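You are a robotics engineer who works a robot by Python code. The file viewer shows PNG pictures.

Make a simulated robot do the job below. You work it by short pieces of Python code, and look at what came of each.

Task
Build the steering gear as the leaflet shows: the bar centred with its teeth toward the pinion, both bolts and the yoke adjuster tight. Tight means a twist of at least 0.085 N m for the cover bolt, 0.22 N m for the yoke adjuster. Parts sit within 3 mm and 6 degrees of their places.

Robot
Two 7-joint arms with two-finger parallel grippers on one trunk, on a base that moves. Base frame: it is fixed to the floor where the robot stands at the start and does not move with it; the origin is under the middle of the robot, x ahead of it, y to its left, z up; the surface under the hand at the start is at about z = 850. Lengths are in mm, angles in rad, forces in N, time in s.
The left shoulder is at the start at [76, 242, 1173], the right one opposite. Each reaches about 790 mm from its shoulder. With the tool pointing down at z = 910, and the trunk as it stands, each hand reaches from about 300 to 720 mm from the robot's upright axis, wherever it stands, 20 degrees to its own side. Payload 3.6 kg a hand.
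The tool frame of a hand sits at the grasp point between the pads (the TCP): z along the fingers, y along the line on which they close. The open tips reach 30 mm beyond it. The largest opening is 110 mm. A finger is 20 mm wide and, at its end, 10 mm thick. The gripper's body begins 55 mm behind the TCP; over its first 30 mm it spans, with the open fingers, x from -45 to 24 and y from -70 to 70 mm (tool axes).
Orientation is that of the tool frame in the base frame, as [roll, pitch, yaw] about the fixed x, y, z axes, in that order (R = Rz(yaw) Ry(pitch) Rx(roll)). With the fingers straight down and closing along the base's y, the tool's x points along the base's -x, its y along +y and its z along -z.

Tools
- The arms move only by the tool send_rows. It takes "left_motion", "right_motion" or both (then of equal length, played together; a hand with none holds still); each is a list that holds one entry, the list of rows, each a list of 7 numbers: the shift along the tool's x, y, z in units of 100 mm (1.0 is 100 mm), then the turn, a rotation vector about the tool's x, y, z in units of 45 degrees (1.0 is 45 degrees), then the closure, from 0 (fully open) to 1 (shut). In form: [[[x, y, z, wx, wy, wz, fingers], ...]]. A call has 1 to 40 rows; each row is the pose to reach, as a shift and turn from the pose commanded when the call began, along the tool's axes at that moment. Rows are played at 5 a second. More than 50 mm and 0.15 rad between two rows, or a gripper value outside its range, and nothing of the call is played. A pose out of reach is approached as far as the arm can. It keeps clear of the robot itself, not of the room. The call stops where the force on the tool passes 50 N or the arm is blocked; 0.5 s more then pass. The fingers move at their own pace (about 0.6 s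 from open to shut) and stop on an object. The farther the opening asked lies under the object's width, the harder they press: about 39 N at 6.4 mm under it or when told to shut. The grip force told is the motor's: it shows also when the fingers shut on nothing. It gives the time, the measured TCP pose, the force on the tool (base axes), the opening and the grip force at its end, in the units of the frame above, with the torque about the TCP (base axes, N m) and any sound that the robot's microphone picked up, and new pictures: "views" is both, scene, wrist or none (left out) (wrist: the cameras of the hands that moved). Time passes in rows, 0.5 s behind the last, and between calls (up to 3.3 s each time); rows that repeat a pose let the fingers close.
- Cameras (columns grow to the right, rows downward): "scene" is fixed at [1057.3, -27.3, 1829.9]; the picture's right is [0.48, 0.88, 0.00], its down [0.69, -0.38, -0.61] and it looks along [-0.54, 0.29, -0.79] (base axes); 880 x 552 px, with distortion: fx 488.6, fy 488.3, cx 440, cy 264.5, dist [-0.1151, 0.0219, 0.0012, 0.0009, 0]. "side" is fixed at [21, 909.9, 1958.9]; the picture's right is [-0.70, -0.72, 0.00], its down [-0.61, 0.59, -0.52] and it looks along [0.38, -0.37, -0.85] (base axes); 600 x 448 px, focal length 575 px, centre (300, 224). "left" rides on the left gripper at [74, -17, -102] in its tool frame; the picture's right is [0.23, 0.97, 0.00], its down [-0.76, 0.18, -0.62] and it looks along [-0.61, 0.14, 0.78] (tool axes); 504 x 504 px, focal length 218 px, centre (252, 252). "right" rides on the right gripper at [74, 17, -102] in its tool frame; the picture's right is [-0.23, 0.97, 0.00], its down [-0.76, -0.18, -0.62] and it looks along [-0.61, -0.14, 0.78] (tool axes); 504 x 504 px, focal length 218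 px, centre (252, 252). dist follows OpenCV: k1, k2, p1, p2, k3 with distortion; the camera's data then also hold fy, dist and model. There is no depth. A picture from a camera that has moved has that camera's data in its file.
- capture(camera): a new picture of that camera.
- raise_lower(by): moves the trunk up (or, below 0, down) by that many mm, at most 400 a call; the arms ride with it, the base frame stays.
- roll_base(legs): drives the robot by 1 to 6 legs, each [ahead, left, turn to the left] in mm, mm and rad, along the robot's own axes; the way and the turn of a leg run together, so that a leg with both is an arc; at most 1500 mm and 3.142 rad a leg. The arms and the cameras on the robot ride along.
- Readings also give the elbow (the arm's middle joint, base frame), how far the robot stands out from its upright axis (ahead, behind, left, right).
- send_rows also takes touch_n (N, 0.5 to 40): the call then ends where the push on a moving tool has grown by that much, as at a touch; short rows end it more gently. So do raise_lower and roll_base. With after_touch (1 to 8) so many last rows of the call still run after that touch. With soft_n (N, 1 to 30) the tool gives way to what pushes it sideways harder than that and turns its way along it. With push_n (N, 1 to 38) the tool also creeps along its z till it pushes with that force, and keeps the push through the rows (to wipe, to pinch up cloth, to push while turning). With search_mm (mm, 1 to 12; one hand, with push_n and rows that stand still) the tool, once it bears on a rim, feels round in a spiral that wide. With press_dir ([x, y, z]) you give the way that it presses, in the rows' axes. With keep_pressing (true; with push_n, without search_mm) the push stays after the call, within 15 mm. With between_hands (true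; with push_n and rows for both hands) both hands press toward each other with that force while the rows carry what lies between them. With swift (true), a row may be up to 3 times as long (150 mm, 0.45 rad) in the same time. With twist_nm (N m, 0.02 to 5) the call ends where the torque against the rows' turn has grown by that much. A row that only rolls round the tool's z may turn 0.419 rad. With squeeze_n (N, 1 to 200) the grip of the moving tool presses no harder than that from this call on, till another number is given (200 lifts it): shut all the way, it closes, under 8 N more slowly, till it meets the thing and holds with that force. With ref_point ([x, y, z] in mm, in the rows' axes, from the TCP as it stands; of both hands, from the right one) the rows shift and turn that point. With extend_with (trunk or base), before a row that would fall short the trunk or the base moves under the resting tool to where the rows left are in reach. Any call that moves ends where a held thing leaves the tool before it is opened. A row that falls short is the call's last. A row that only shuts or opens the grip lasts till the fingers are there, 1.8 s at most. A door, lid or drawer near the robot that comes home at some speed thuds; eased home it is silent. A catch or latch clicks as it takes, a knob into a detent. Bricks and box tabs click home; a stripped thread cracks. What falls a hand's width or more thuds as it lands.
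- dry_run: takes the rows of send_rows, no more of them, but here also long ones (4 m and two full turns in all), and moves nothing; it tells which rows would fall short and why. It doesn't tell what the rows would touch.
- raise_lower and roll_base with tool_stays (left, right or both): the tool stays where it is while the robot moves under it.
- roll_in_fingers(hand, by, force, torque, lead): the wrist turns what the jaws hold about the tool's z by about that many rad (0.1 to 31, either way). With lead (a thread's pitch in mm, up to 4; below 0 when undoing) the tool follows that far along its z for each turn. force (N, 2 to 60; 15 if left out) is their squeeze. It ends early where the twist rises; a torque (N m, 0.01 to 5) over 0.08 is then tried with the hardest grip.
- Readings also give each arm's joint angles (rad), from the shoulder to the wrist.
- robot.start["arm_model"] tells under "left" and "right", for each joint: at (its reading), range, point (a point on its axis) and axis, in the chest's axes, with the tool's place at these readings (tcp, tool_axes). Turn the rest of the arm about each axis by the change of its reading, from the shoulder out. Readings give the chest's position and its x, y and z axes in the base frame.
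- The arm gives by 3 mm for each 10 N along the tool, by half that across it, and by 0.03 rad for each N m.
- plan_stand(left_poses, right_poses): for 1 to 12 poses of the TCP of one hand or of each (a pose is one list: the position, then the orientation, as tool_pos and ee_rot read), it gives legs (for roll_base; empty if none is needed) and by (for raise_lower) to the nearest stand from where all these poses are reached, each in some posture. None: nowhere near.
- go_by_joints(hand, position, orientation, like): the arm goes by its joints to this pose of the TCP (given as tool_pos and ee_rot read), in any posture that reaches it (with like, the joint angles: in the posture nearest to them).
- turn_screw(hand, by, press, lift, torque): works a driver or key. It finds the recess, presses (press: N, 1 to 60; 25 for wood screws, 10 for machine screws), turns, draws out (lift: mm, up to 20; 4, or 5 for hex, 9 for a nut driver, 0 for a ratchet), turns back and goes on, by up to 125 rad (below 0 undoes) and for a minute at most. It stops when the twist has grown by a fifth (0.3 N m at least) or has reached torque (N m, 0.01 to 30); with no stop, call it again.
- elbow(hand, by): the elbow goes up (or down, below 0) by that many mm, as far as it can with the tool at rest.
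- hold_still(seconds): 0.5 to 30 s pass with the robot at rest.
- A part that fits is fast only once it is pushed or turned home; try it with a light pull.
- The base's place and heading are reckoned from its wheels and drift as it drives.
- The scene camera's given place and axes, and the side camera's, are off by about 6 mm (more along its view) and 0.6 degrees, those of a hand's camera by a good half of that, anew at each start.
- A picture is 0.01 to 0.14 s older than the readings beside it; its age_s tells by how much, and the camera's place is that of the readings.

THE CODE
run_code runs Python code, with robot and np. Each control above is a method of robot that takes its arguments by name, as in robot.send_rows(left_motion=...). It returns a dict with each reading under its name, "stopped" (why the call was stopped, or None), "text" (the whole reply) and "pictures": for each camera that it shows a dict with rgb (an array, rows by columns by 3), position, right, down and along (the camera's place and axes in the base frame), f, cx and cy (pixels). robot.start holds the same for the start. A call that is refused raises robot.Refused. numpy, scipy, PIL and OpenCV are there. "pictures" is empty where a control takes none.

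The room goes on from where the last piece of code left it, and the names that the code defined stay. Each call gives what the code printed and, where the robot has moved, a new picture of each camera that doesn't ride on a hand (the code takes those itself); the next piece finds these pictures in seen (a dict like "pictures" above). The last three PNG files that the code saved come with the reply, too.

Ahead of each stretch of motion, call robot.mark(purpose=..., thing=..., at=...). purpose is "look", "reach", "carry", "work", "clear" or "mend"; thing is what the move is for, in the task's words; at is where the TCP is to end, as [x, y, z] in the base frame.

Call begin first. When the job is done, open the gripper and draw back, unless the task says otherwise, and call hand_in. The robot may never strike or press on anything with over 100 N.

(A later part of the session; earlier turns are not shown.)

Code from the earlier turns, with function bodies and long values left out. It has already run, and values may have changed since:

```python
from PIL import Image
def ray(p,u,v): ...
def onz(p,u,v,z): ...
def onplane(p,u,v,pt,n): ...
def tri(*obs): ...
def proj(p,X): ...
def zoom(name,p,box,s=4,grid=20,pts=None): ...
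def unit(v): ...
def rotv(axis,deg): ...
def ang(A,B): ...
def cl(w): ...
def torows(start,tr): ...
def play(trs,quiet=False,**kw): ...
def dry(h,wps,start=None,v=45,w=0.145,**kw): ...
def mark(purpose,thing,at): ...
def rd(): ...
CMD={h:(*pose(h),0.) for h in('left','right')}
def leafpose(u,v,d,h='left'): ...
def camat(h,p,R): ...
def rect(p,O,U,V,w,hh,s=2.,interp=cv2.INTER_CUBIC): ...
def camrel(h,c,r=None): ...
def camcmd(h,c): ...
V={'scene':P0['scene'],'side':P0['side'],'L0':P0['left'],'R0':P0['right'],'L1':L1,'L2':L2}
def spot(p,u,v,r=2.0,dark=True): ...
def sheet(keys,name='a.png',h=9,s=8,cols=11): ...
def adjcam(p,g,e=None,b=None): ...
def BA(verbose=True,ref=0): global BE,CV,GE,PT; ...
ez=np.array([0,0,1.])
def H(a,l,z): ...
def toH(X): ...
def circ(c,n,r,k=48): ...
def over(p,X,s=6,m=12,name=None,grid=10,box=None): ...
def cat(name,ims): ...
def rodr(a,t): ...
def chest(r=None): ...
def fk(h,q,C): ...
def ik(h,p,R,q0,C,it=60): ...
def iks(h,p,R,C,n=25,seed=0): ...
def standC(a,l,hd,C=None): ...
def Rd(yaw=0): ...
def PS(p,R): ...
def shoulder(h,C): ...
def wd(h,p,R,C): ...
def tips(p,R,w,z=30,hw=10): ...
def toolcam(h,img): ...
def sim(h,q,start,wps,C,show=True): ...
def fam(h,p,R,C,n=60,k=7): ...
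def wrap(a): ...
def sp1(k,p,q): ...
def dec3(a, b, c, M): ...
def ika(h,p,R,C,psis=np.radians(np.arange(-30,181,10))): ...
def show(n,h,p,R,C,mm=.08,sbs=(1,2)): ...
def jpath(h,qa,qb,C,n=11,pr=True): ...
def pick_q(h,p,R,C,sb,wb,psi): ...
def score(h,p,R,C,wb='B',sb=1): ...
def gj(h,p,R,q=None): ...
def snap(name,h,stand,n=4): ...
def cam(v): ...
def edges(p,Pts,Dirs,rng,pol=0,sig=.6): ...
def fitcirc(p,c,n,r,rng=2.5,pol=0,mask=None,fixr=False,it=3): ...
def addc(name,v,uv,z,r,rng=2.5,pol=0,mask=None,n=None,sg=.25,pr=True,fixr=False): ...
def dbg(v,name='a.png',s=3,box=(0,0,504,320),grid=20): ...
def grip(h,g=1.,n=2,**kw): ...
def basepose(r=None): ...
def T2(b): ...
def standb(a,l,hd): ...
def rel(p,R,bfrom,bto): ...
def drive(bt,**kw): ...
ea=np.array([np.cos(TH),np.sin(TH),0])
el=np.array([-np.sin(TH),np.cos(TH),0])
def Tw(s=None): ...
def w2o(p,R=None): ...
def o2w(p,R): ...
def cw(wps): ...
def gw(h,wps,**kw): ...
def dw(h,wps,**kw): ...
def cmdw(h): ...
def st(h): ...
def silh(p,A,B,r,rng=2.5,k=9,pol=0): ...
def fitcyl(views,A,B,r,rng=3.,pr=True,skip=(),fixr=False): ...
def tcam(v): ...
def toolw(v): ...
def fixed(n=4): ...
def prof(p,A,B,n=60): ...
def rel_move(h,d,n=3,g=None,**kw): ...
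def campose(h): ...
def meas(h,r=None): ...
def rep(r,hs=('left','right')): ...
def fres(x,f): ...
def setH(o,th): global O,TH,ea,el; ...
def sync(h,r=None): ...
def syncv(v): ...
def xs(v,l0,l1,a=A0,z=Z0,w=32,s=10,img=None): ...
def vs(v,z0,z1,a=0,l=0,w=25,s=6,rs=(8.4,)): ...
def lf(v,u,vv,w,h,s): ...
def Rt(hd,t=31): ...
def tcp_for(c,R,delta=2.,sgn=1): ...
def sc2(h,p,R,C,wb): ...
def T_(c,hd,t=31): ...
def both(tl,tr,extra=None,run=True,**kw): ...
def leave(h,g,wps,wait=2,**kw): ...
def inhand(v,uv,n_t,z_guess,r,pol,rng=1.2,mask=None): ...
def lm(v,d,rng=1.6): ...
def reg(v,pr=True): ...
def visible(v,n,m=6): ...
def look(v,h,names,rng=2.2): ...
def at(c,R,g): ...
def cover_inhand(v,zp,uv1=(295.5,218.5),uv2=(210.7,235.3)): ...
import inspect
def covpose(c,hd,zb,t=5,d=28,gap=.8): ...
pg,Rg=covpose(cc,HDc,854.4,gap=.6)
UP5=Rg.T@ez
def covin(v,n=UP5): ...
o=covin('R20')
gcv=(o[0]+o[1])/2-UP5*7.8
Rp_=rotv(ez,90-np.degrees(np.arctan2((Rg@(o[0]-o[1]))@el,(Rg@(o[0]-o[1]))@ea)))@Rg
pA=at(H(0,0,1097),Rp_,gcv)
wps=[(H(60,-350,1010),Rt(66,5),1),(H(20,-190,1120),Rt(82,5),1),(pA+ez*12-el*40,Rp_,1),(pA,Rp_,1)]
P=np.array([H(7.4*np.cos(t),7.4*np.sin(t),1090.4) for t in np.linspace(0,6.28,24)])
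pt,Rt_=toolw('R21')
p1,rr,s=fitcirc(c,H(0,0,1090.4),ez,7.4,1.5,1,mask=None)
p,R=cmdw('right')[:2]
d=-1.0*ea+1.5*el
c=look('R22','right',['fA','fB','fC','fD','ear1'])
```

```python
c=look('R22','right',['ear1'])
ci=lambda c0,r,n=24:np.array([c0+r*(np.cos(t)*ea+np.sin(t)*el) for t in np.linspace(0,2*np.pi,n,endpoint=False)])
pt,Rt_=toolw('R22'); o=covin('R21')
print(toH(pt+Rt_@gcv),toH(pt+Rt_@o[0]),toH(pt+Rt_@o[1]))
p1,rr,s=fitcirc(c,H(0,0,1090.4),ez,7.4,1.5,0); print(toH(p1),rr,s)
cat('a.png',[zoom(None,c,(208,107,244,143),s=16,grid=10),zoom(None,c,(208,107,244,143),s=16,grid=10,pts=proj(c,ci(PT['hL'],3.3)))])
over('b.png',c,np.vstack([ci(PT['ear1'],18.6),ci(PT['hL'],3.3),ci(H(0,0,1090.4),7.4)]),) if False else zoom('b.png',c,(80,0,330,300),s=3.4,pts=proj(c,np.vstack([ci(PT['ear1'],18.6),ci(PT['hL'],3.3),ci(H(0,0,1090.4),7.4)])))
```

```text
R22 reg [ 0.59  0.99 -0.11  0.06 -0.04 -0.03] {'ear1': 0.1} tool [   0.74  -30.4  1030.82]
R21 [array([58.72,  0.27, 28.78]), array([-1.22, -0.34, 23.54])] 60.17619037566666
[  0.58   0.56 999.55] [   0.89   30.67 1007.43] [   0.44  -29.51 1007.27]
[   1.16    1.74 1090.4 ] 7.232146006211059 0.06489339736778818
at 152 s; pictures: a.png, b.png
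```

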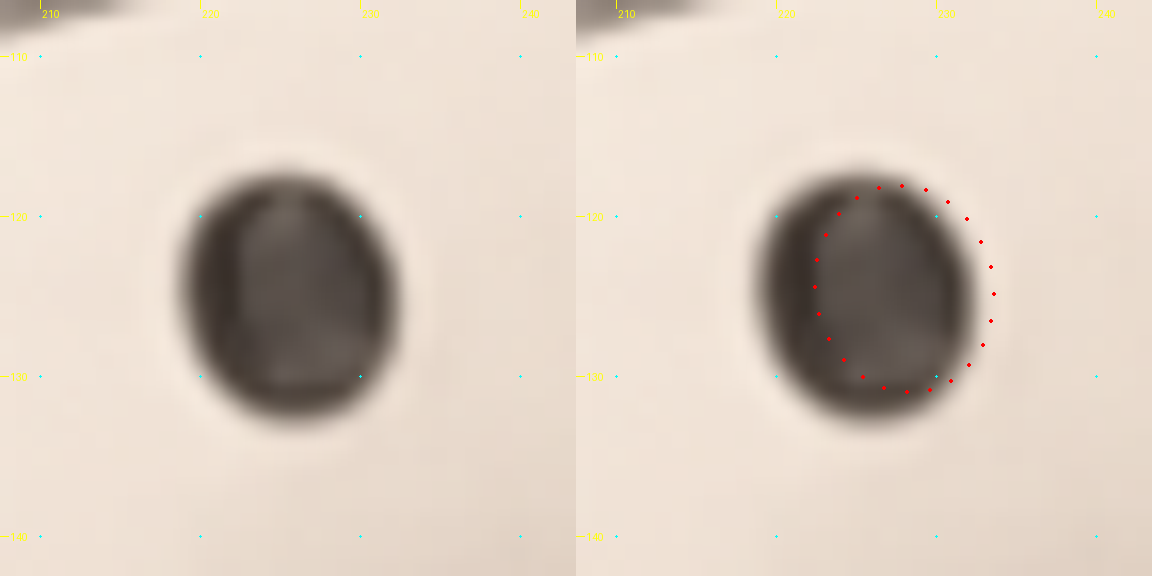

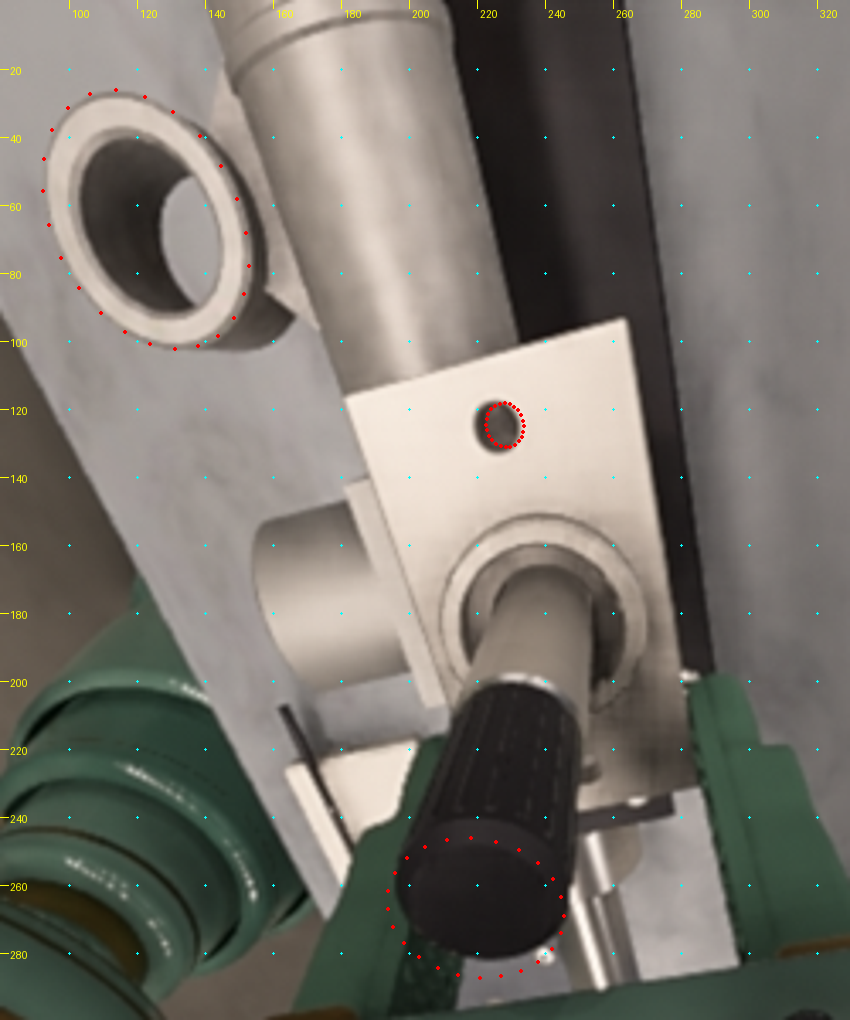

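```python
from scipy.ndimage import map_coordinates
def edgepts(c,uv0,uv1,n=20,w=3.,pol=0):
    g=c['rgb'].astype(float).mean(2); uv0=np.array(uv0,float); uv1=np.array(uv1,float); d=unit(uv1-uv0); nn=np.array([-d[1],d[0]]); out=[]
    s=np.arange(-w,w+.01,.1)
    for t in np.linspace(0,1,n):
        q=uv0+t*(uv1-uv0); P=q[None]+s[:,None]*nn
        pr=np.mean([map_coordinates(g,[P[:,1]+k*d[1],P[:,0]+k*d[0]],order=3) for k in (-1,0,1)],0); gr=np.gradient(pr)
        gr=np.abs(gr) if pol==0 else gr*pol
        out.append(q+s[np.argmax(gr)]*nn)
    return np.array(out)
for v,e0,e1 in [('R22',(263.5,3),(289,190)),('R21',(258,3),(282,172))]:
    c=cam(v); E=edgepts(c,e0,e1); X=np.array([toH(onz(c,u,w,PT['fA'][2])) for u,w in E]); k=np.polyfit(X[:,1],X[:,0],1); print(v,np.degrees(k[0]),k[1],np.std(X[:,0]-np.polyval(k,X[:,1])))
    pt,Rt_=toolw(v); dd=Rt_@(o[0]-o[1]); print('cover',np.degrees((dd@ea)/(dd@el)))
    cor=np.array([toH(onplane(c,u,w,pt+Rt_@o[0],ez)) for u,w in edgepts(c,(184,125),(212,208),w=2.5)]); k=np.polyfit(cor[:,1],cor[:,0],1); print('cover edge',np.degrees(k[0]),k[1])
print({k:toH(PT[k]) for k in ['fA','fB','fC','fD','hR','hL']})
```

```text
R22 0.19111209006341026 39.965324970456564 0.08931137518705548
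cover 0.43282808056610594
cover edge 1.3627734837934433 -21.374330888374544
R21 0.16463120786533705 40.479649672791254 0.09890564840175226
cover 0.4133404117267752
cover edge 0.5967077133859128 -20.971370010734326
{'fA': array([-50.93, -74.82, 860.06]), 'fB': array([ 29.24, 154.67, 860.04]), 'fC': array([-50.36, 154.74, 860.06]), 'fD': array([ 28.66, -74.88, 860.01]), 'hR': array([ -0.18, -29.97, 990.79]), 'hL': array([  0.04,  30.09, 990.81])}
at 152 s; pictures: none, as the robot has not moved
```

```python
p,R=cmdw('right')[:2]; Rn=rotv(ez,.25)@R; cen=p+R@gcv; pn=cen-Rn@gcv-0.3*ea-0.2*el
r=gw('right',[(pn-ez*14,Rn,1)],v=2.5,touch_n=3)
c=look('R23','right',['ear1'])
zoom('b.png',c,(140,60,330,300),s=4)
```

```text
t 154.1 stopped: stopped in row 7 (right hand): the force on the tool changed by as much as was asked; the commanded pose now lies on the row's line, as far along as the tool got
  right [ 406.7  519.9 1023.5] F [0.3, 0.3, -0.8] mean None T [-0.01, 0.03, -0.01] w 43.5 gf 39.5 q [1.88, 0.119, -1.665, 1.381, 2.258, -1.726, -2.588]
   H cmd [  -0.66  -32.56 1022.95] meas [  -0.66  -32.88 1023.5 ] F(a,l,z) [ 0.33  0.26 -0.8 ] T [-0.01  0.03 -0.01]
R23 reg [-0.15  0.99  0.23  0.06  0.02 -0.02] {'ear1': 0.0} tool [  -0.76  -31.12 1022.57]
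at 154 s; pictures: scene, side, b.png
```

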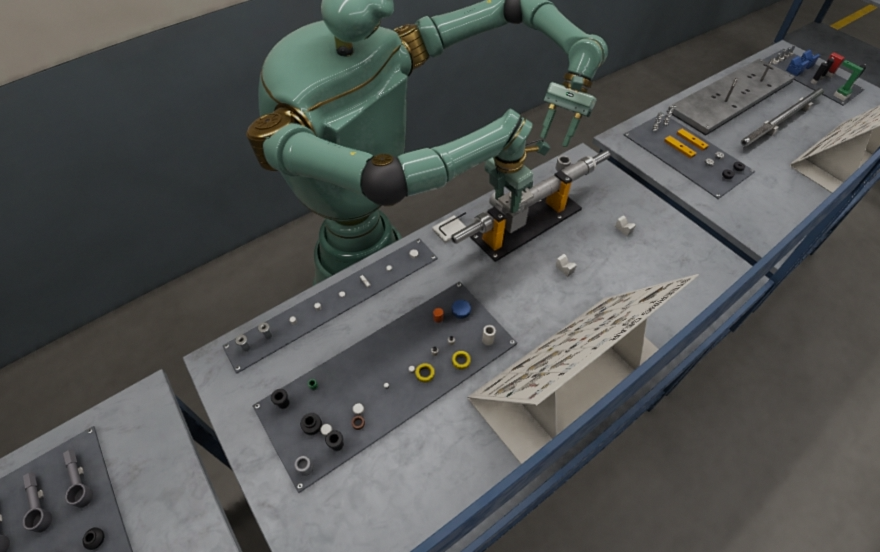

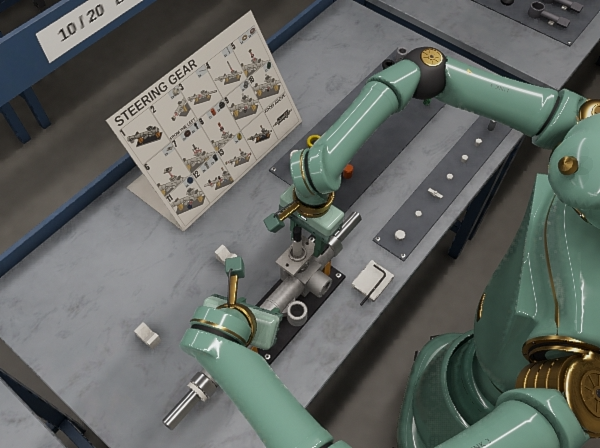

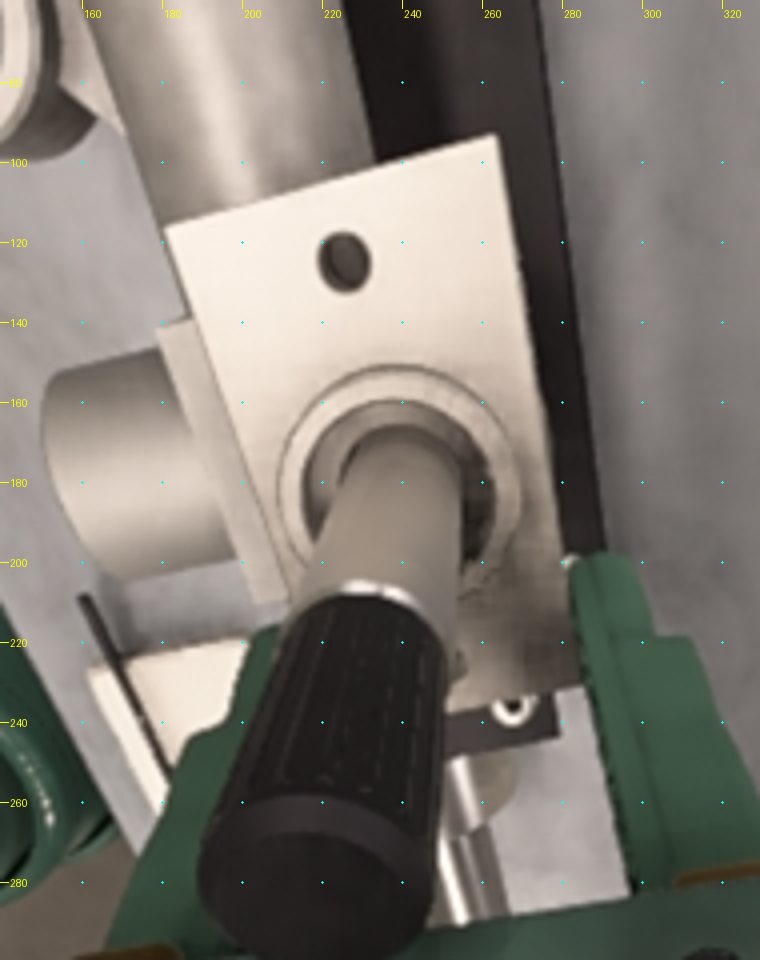

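```python
def shaft_off(v,eL,eR,gc,up):
    tc=tcam(v); out=[]
    for e in (eL,eR):
        E=edgepts(V[v],*e,n=12,w=2.5); D=np.array([ray(tc,u,w)[1] for u,w in E]); D/=np.linalg.norm(D,axis=1)[:,None]
        n=np.linalg.svd(D)[2][-1]; n*=np.sign(n[1]); out.append((n,n@(tc['position']-gc),n@up))
    return out
gtop=(o[0]+o[1])/2
for v,eL,eR in [('R22',((223,179),(214,200)),((253,176),(252.5,196))),('R23',((224,180),(212.5,206)),((254.5,178),(254,203)))]:
    print(v,[(np.round(a,3),round(b,2),round(c_,3)) for a,b,c_ in shaft_off(v,eL,eR,gtop+UP5*15,UP5)])
c=cam('R23')
cat('a.png',[zoom(None,c,(208,107,244,143),s=16,grid=10),zoom(None,c,(205,150,275,220),s=8.2,grid=10)])
```

```text
R22 [(array([-0.64,  0.77, -0.05]), np.float64(-9.31), np.float64(-0.008)), (array([-0.23,  0.97, -0.01]), np.float64(8.3), np.float64(-0.013))]
R23 [(array([-0.67,  0.74, -0.07]), np.float64(-8.35), np.float64(0.012)), (array([-0.23,  0.97, -0.01]), np.float64(8.91), np.float64(-0.008))]
at 154 s; pictures: a.png
```

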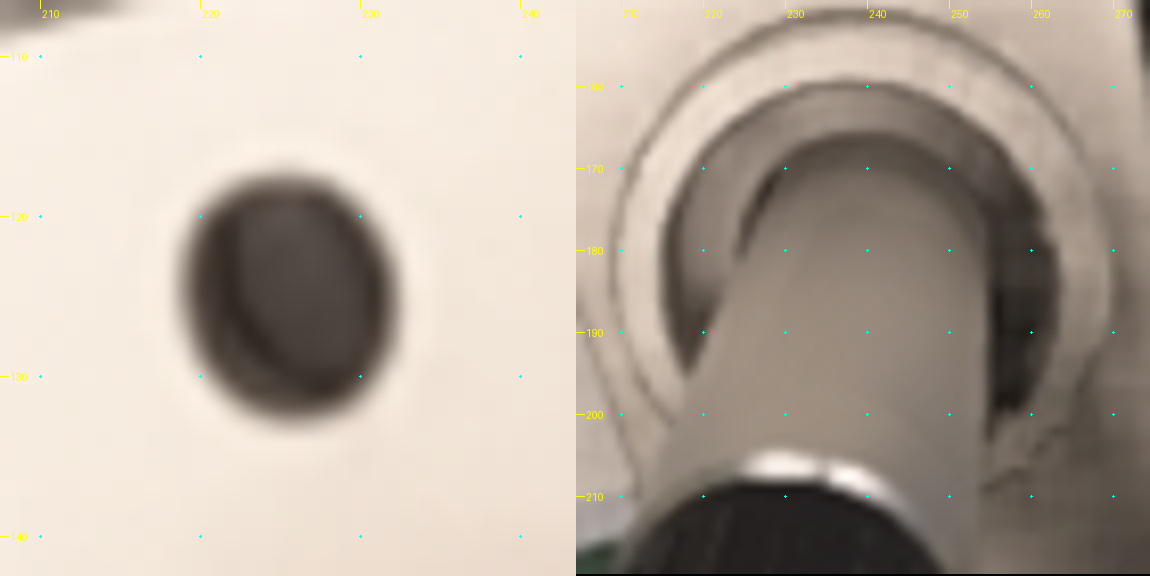

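```python
print(list(V.keys()))
import os; print(sorted(os.listdir('.')))
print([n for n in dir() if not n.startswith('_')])
```

```text
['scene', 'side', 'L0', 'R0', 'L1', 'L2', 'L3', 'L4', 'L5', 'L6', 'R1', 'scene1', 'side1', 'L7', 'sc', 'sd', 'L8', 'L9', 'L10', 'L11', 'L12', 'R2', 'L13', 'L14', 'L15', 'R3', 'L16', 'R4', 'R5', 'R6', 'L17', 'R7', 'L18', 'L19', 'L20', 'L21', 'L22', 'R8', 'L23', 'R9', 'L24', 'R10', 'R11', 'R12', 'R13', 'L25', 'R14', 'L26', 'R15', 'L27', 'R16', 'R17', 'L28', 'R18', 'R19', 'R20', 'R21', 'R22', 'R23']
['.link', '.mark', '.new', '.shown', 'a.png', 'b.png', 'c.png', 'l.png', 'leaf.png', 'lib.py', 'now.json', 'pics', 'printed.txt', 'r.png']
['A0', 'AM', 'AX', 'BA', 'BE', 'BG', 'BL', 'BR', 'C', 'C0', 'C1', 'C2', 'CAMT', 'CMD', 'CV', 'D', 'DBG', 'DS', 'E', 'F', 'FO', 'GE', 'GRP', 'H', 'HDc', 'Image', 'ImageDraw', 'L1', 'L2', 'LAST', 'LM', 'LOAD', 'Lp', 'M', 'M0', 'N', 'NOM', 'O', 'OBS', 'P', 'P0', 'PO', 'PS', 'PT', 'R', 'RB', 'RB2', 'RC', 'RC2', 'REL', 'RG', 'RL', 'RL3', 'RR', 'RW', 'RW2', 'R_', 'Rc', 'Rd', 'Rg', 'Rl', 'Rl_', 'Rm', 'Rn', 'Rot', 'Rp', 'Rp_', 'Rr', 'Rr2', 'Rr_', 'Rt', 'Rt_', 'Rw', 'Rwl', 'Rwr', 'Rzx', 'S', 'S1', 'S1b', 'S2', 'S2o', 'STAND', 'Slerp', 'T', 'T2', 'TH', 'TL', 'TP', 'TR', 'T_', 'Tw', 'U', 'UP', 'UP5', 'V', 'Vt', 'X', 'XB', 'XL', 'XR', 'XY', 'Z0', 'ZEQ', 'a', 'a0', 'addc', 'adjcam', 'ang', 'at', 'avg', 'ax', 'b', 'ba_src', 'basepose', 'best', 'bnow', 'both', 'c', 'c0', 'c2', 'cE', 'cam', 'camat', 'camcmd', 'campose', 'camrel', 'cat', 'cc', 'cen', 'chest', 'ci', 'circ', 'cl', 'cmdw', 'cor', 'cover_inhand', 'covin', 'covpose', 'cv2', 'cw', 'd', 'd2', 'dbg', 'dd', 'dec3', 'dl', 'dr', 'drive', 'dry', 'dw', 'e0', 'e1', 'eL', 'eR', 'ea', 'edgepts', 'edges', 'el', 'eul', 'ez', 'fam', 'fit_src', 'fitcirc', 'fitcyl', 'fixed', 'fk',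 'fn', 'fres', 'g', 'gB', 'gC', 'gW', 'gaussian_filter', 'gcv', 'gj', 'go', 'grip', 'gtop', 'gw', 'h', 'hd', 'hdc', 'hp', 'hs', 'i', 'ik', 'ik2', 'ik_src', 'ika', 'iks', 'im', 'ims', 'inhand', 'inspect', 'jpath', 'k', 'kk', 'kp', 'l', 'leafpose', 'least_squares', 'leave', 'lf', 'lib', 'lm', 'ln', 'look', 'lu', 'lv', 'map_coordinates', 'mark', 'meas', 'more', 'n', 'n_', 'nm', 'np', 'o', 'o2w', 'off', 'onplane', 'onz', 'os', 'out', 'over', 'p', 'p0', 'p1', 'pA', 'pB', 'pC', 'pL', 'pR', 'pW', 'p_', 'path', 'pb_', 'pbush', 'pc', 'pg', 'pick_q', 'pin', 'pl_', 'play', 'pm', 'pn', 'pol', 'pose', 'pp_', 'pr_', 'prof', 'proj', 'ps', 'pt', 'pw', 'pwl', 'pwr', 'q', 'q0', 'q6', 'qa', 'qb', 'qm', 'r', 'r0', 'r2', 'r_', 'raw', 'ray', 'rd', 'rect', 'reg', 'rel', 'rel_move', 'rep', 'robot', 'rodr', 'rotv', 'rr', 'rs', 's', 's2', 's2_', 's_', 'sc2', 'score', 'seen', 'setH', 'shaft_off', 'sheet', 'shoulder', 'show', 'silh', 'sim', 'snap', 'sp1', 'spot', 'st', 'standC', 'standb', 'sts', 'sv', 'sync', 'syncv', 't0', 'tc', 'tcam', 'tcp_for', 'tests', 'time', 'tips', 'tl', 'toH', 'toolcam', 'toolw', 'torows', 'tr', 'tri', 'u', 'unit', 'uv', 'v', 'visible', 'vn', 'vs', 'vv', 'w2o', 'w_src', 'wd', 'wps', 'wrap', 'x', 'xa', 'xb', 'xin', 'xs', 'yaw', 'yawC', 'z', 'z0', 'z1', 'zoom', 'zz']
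at 154 s; pictures: none, as the robot has not moved
```

```python
im=Image.open('leaf.png'); print(im.size); im.save('a.png')
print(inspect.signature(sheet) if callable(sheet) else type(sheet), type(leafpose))
```

```text
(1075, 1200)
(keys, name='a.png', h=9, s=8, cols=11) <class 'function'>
at 154 s; pictures: a.png
```

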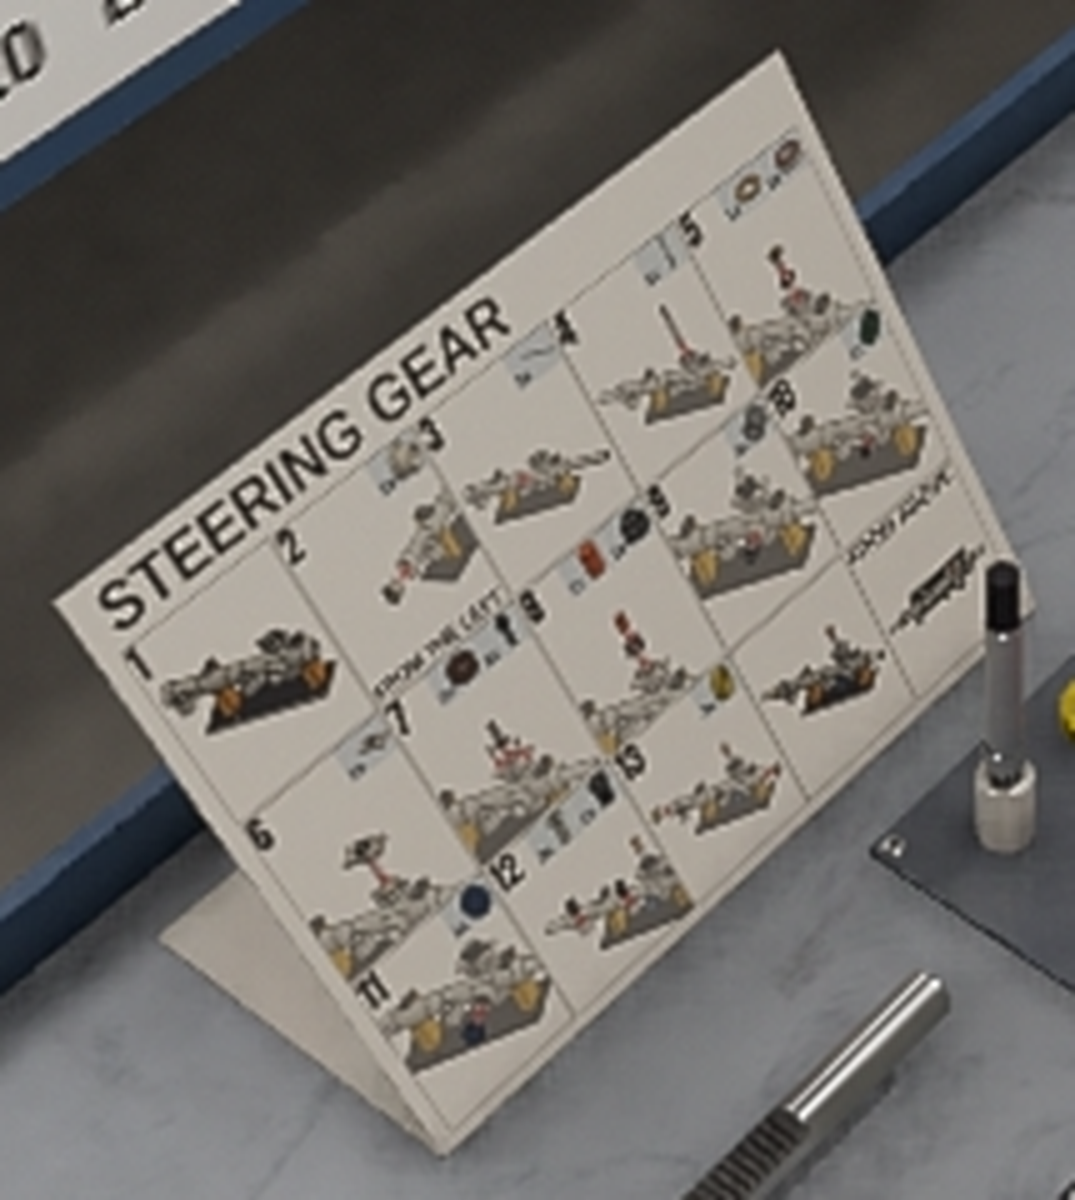

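```python
C=chest()
def boltpose(top,hd,t,off=0.,depth=5.):
    """TCP so that the pad's lower edge crosses the bolt's axis depth under the head's top, at x=off"""
    R=Rt(hd,t); return np.array(top,float)-ez*depth-R@np.array([off,0,30.]),R
for nm,top,hd,t,of in [('b2',H(160.5,-359.1,874.4),-60,-8,-2),('hR',H(0,-30,1009),-55,-8,-2),('hR',H(0,-30,1009),-125,-8,-2),('b1',H(160.8,-314.6,874.4),-70,4,5),('hL',H(0,30,1009),-50,4,5),('hL',H(0,30,1009),-90,4,5),('hL',H(0,30,1009),-130,4,5),('hL+',H(0,30,1050),-50,4,5)]:
    show(nm+' %d'%hd,'right',*w2o(*boltpose(top,hd,t,of)),C,sbs=(1,))
for h in ['left','right']:
    for l in (-30,30): show('drive %s %d'%(h,l),h,*w2o(H(0,l,1110),Rd(90 if h=='right' else -90)),C,sbs=(1,))
tc=tcam('R23')
for uv in [(90,317),(415,267)]: print(onplane(tc,*uv,np.array([0,0,-55.]),np.array([0,0,1.])),onplane(tc,*uv,np.array([24,0,0.]),np.array([1.,0,0])))
zoom('a.png',V['R23'],(260,180,380,300),s=8,grid=10)
```

```text
b2 -60 
    1A psi 30 .. 130 (9) best 80 [ 1.33  0.88 -1.23  1.38 -2.26  1.83  1.28] [ -50. -575. 1100.]
    1B psi 30 .. 130 (11) best 80 [ 1.33  0.88 -1.23  1.38  2.03 -1.83 -0.71] [ -50. -575. 1100.]
hR -55 
    1A psi 60 .. 150 (10) best 80 [ 1.69  0.13 -1.37  1.34 -2.23  2.01  1.86] [ -20. -338. 1172.]
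    1B psi 50 .. 130 (9) best 80 [ 1.69  0.13 -1.37  1.34  2.24 -2.01  0.05] [ -20. -338. 1172.]
hR -125 
    1A psi 110 .. 130 (3) best 110 [ 2.02  0.12 -1.82  1.47 -1.79  1.54 -2.89] [ -31. -341. 1262.]
    1B psi 50 .. 150 (11) best 80 [ 1.68  0.13 -1.37  1.47  2.1  -2.03  1.4 ] [ -19. -339. 1169.]
b1 -70 
    1A psi -30 .. 130 (9) best 90 [ 1.54  0.73 -1.56  1.41 -2.3   1.79  1.71] [ -23. -525. 1130.]
    1B psi -30 .. 130 (11) best 80 [ 1.4   0.71 -1.33  1.41  1.9  -1.95 -0.26] [ -29. -524. 1101.]
hL -50 
    1A psi 70 .. 130 (7) best 80 [ 1.73 -0.26 -1.38  0.85 -2.53  2.21  1.54] [ -78. -231. 1184.]
    1B psi 60 .. 130 (8) best 80 [ 1.73 -0.26 -1.38  0.85  2.18 -2.21 -0.04] [ -78. -231. 1184.]
hL -90 
    1A psi 80 .. 110 (4) best 80 [ 1.74 -0.31 -1.37  0.72 -2.51  2.22  2.15] [ -87. -221. 1187.]
    1B psi 80 .. 110 (4) best 80 [ 1.74 -0.31 -1.37  0.72  2.22 -2.22  0.59] [ -87. -221. 1187.]
hL -130 
    1A psi 70 .. 90 (3) best 80 [ 1.75 -0.3  -1.37  0.68 -2.46  2.21  2.82] [ -87. -222. 1188.]
    1B psi 70 .. 110 (5) best 80 [ 1.75 -0.3  -1.37  0.68  2.25 -2.21  1.24] [ -87. -222. 1188.]
hL+ -50 
    1A psi 80 .. 120 (5) best 80 [ 1.81 -0.29 -1.33  0.79 -2.57  2.31  1.45] [ -84. -227. 1207.]
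    1B psi 70 .. 120 (6) best 80 [ 1.81 -0.29 -1.33  0.79  2.27 -2.31 -0.  ] [ -84. -227. 1207.]
drive left -30 
    1A psi 70 .. 130 (7) best 80 [ 1.82  0.21 -1.3   1.39  2.51 -2.39  0.18] [-201.  162. 1213.]
    1B psi 70 .. 150 (9) best 90 [ 1.93  0.23 -1.46  1.39 -2.17  2.19  1.64] [-208.  165. 1242.]
drive left 30 
    1A psi 70 .. 130 (7) best 80 [ 1.82  0.34 -1.31  1.4   2.52 -2.39  0.06] [-221.  197. 1213.]
    1B psi 70 .. 150 (9) best 90 [ 1.94  0.36 -1.49  1.4  -2.17  2.19  1.52] [-229.  199. 1242.]
drive right -30 
    1A psi 70 .. 160 (10) best 90 [ 1.92  0.02 -1.45  1.2  -2.21  2.2   2.35] [ -38. -309. 1241.]
    1B psi 70 .. 120 (6) best 80 [ 1.83  0.   -1.3   1.2   2.46 -2.37  0.88] [ -36. -303. 1217.]
drive right 30 
    1A psi 70 .. 140 (8) best 80 [ 1.87 -0.25 -1.29  0.79 -2.5   2.33  2.11] [ -79. -236. 1226.]
    1B psi 60 .. 120 (7) best 80 [ 1.87 -0.25 -1.29  0.79  2.36 -2.33  0.69] [ -79. -236. 1226.]
[ 21.76 -55.24 -55.  ] [ 24.   -52.14 -56.99]
[ 21.38  54.96 -55.  ] [ 24.    53.17 -57.31]
at 154 s; pictures: a.png
```

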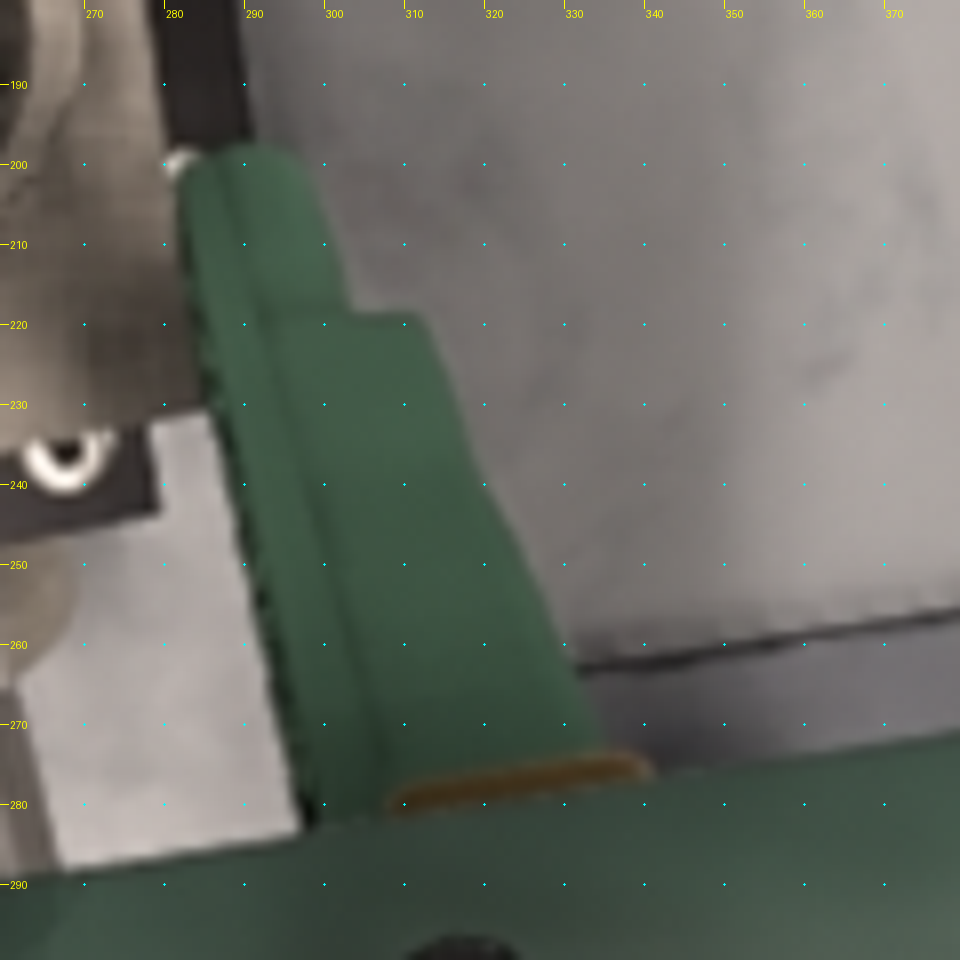

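```python
tc=tcam('R23')
print([np.round(onplane(tc,*uv,np.array([10,0,0.]),np.array([1.,0,0])),1) for uv in [(283,199),(297,199),(303,218),(312,219),(320,239),(335,274),(297,283)]])
p,R=cmdw('right')[:2]
pb1,Rb1=boltpose(H(160.8,-314.6,874.4),-60,-8,-2)
wps=[(p-el*14+ez*22,R,cl(56)),(p-el*85+ez*50+ea*15,Rt(75,4),cl(50)),(H(110,-240,1020),Rt(-5,-2),cl(30)),(pb1+ez*30,Rb1,cl(22))]
tr=leave('right',cl(56),wps,wait=2,v=35,w=.145,blend=40)
print(len(tr)); print(robot.dry_run(right_motion=[torows(CMD['right'],tr)])['text'])
mark('clear','cover',p-el*85+ez*50); 
r=play({'right':tr[:7]},quiet=True) if False else None
```

```text
[array([10. , 23.6, 29.7]), array([10. , 32. , 25.6]), array([10. , 31.6,  2.1]), array([10. , 35.8, -0.6]), array([ 10. ,  35.6, -19. ]), array([ 10. ,  35.8, -42.2]), array([ 10. ,  20.9, -43.7])]
24
every row is in reach
at 154 s; pictures: scene, side
```

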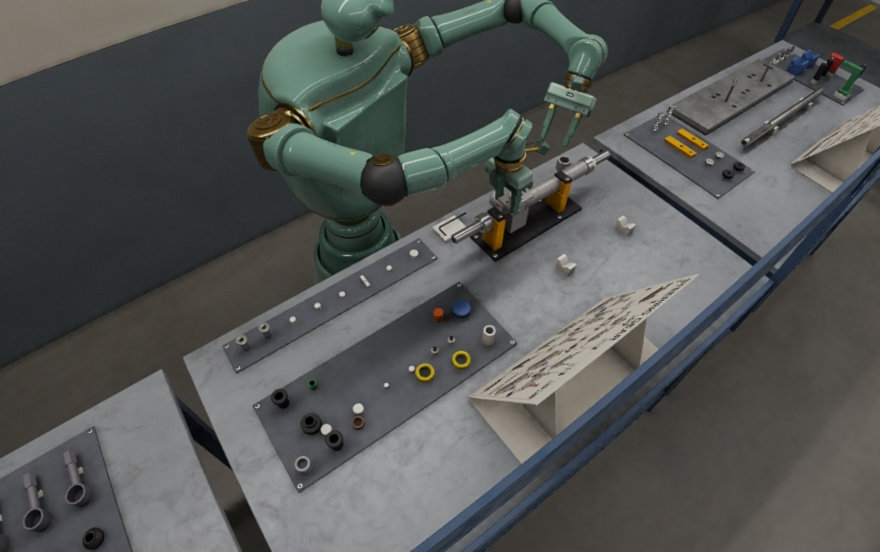

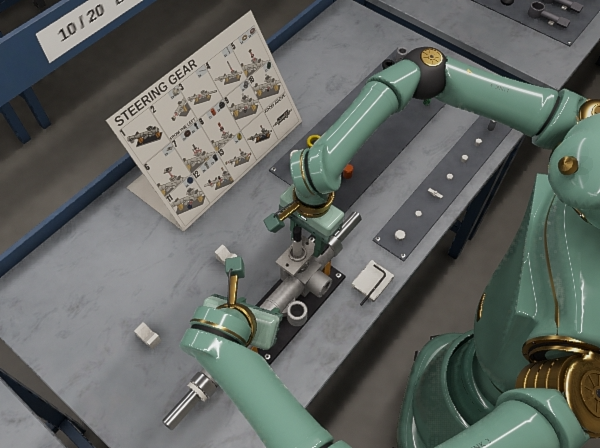

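```python
mark('clear','cover',p-el*70+ez*45)
r=play({'right':leave('right',cl(56),[(p-el*12+ez*20,R,cl(56)),(p-el*70+ez*45,Rt(84,5),cl(54))],wait=2,v=25,blend=20)})
c=look('R24','right',['ear1','fA','fD','clR'])
zoom('a.png',c,(120,0,380,280),s=3.6)
mark('reach','cover bolt',pb1)
r=gw('right',[(H(100,-230,1030),Rt(5,-2),cl(30)),(pb1+ez*30,Rb1,cl(22))],v=35,w=.145,blend=60)
c=look('R25','right',['pg1','pg2','pg3','y1','y2','blue','orange','p1','p2','p3','p4','p5'])
Image.fromarray(c['rgb']).resize((1008,1008)).save('b.png')
```

```text
t 156.5 stopped: None
  right [ 414.8  451.7 1068.6] F [-0.1, 1.0, 0.7] mean None T [-0.01, 0.01, 0.01] w 54.7 gf 0.1 q [1.995, 0.337, -1.662, 1.632, 2.358, -1.772, -2.423]
R24 reg [ 1.51  0.41  0.93 -0.01  0.04  0.03] {'fA': 2.7, 'fD': 0.4, 'clR': 0.4} tool [  -0.12 -100.14 1068.53]
t 160.9 stopped: None
  right [600.8 252.  928.8] F [0.3, 0.3, 0.3] mean None T [-0.02, -0.03, 0.0] w 22.1 gf 0.1 q [1.922, 0.747, -2.103, 1.358, 2.344, -1.391, -0.864]
   H cmd [ 163.88 -319.93  928.83] meas [ 163.92 -319.86  928.8 ] F(a,l,z) [0.33 0.26 0.3 ] T [-0.02 -0.03  0.  ]
R25 reg [ 0.72 -0.43 -0.31  0.05 -0.16 -0.  ] {'y1': 0.3, 'y2': 0.0, 'blue': 1.9, 'orange': 0.5, 'p2': 0.2} tool [ 163.83 -319.05  928.04]
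at 161 s; pictures: scene, side, a.png, b.png
```

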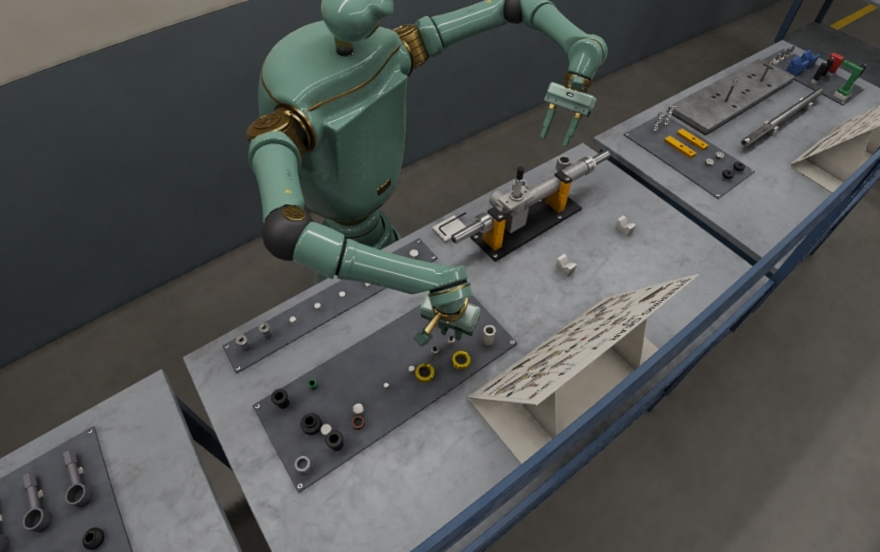

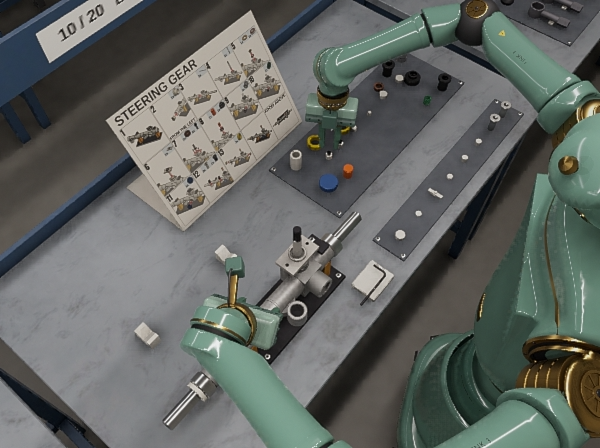

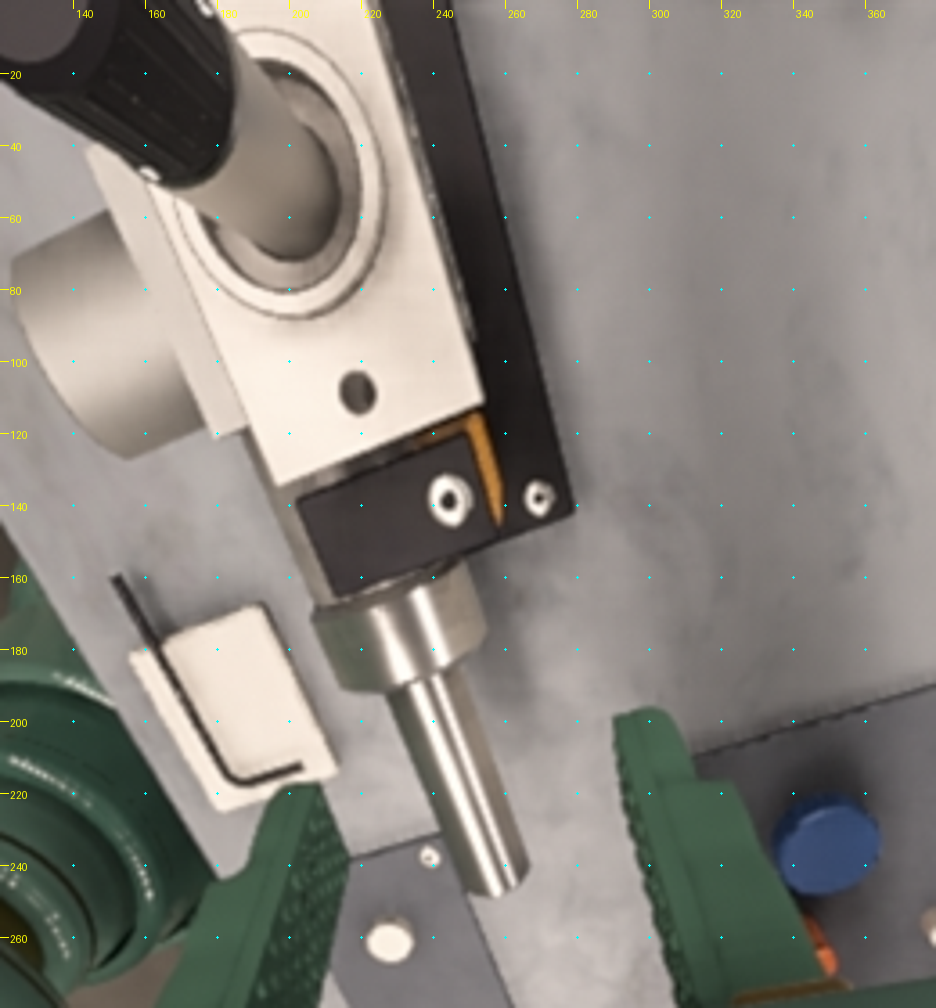

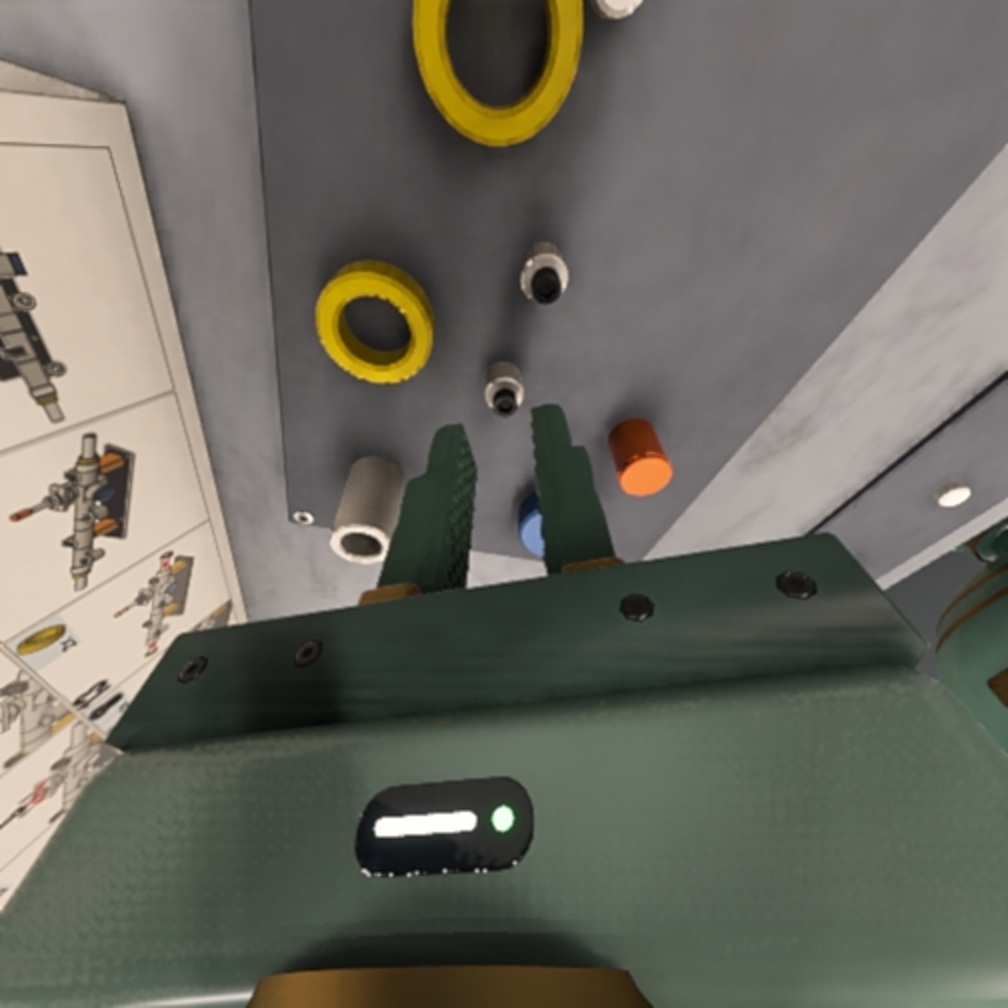

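```python
c=look('R24','right',['fD','clR'])
p1,rr,s=fitcirc(c,H(0,-30,998.6),ez,3.3,1.5,1); print('hole',toH(p1),rr,s)
p1,rr,s=fitcirc(c,H(0,0,1005.2),ez,13.3,1.5,1); print('pocket',toH(p1),rr,s)
c=look('R25','right',['y1','y2','orange','p2'])
def gam(c,g=.5):
    d=dict(c); d['rgb']=(255*(c['rgb']/255.)**g).astype(np.uint8); return d
cat('a.png',[zoom(None,gam(c),(232,172,272,216),s=14,grid=10),zoom(None,gam(c),(252,114,292,158),s=14,grid=10)])
c2=cam('R18'); cat('b.png',[zoom(None,gam(c2),(270,0,325,48),s=12,grid=10),zoom(None,gam(cam('R17')),(175,172,230,222),s=12,grid=10)])
```

```text
hole [ -0.99 -30.56 998.6 ] 3.018647284144635 0.2467566537255824
pocket [  -0.25    0.02 1005.2 ] 14.603371348797017 0.3330053116821288
R25 reg [ 0.84 -0.21 -0.46 -0.03 -0.13 -0.02] {'y1': 0.3, 'y2': 0.1, 'orange': 0.3, 'p2': 0.0} tool [ 163.94 -318.96  927.8 ]
at 161 s; pictures: a.png, b.png
```

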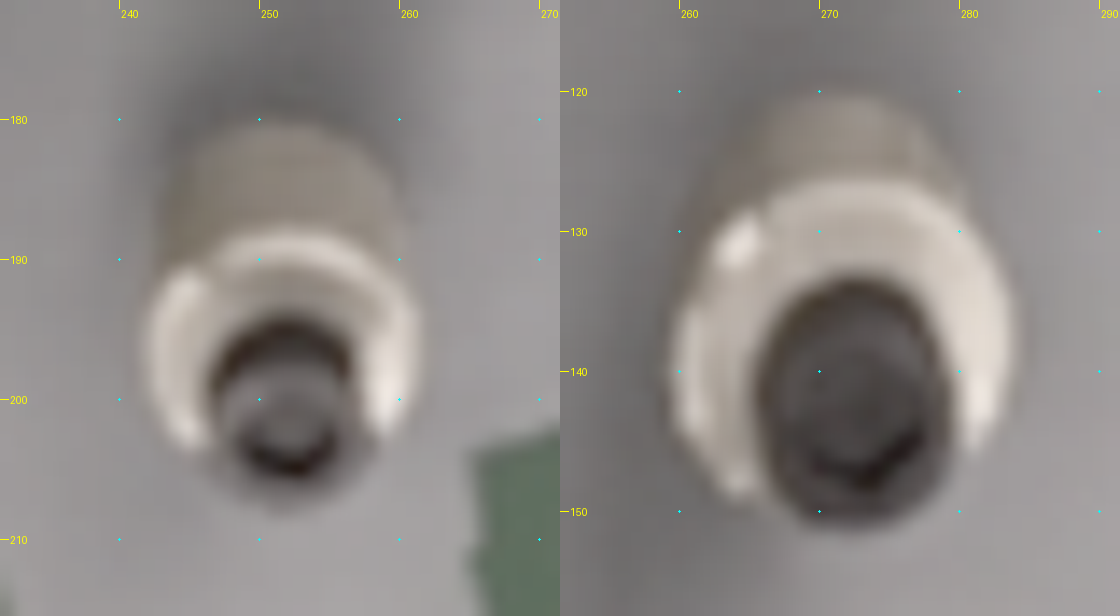

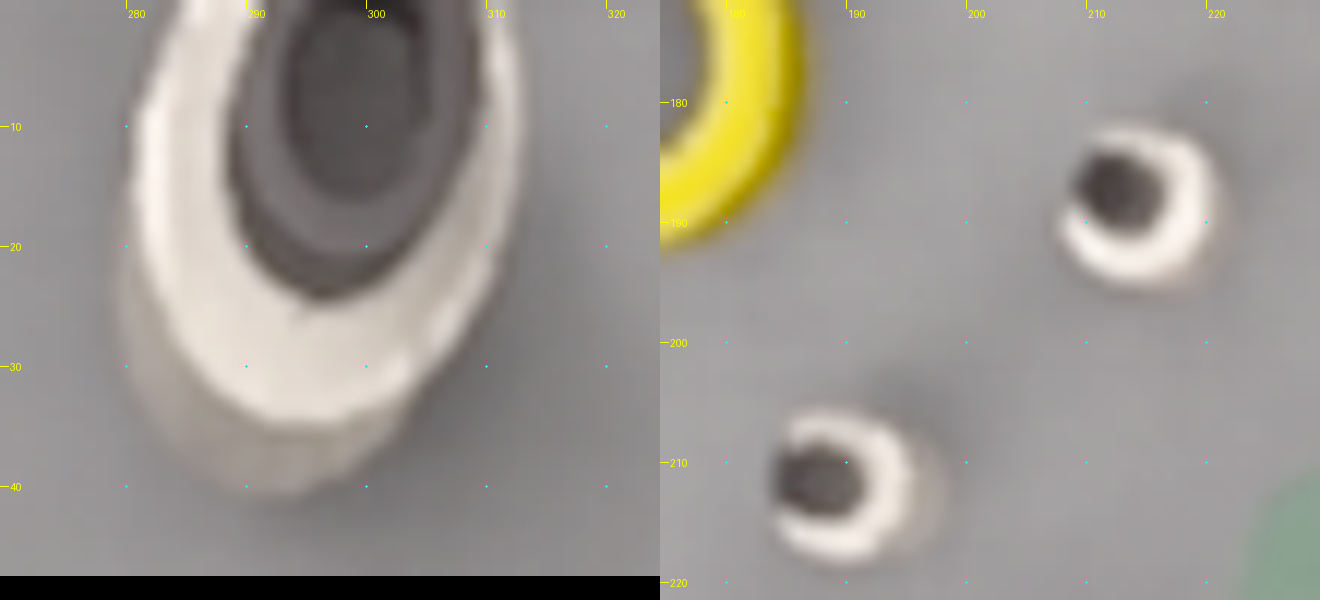

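```python
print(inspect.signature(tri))
def tri2(obs):
    A=np.zeros((3,3)); b=np.zeros(3)
    for v,uv in obs:
        o,d=ray(cam(v),*uv); d=unit(d); M=np.eye(3)-np.outer(d,d); A+=M; b+=M@o
    X=np.linalg.solve(A,b); print(toH(X),[np.round(proj(cam(v),X)-np.array(uv),1) for v,uv in obs]); return X
hb2=tri2([('R25',(271.7,138.2)),('R17',(213.8,188.3)),('R18',(296.5,13))])
tb2=tri2([('R25',(272.6,144.2)),('R17',(212.3,187.2)),('R18',(299,6.5))])
hb1=tri2([('R25',(251.6,196.8)),('R17',(189.3,212))])
tb1=tri2([('R25',(252.2,202.4)),('R17',(187,211.7))])
ims=[]
for v,box,xy in [('R25',(232,172,272,216),tb1),('R25',(252,114,292,158),tb2),('R18',(278,0,318,44),tb2)]:
    P=np.vstack([ci(np.r_[xy[:2],z],r,16) for z,r in [(854.4,7.5),(xy[2]-5,7.5),(xy[2]-5,4.25),(xy[2],4.25)]])
    ims.append(zoom(None,gam(cam(v)),box,s=10,grid=10,pts=proj(cam(v),P)))
cat('a.png',ims)
```

```text
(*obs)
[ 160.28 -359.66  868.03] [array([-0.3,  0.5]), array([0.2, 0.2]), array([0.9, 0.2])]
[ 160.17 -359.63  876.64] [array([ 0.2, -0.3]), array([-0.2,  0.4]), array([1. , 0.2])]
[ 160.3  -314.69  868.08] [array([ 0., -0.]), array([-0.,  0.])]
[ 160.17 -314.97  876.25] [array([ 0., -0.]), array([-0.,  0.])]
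at 161 s; pictures: a.png
```

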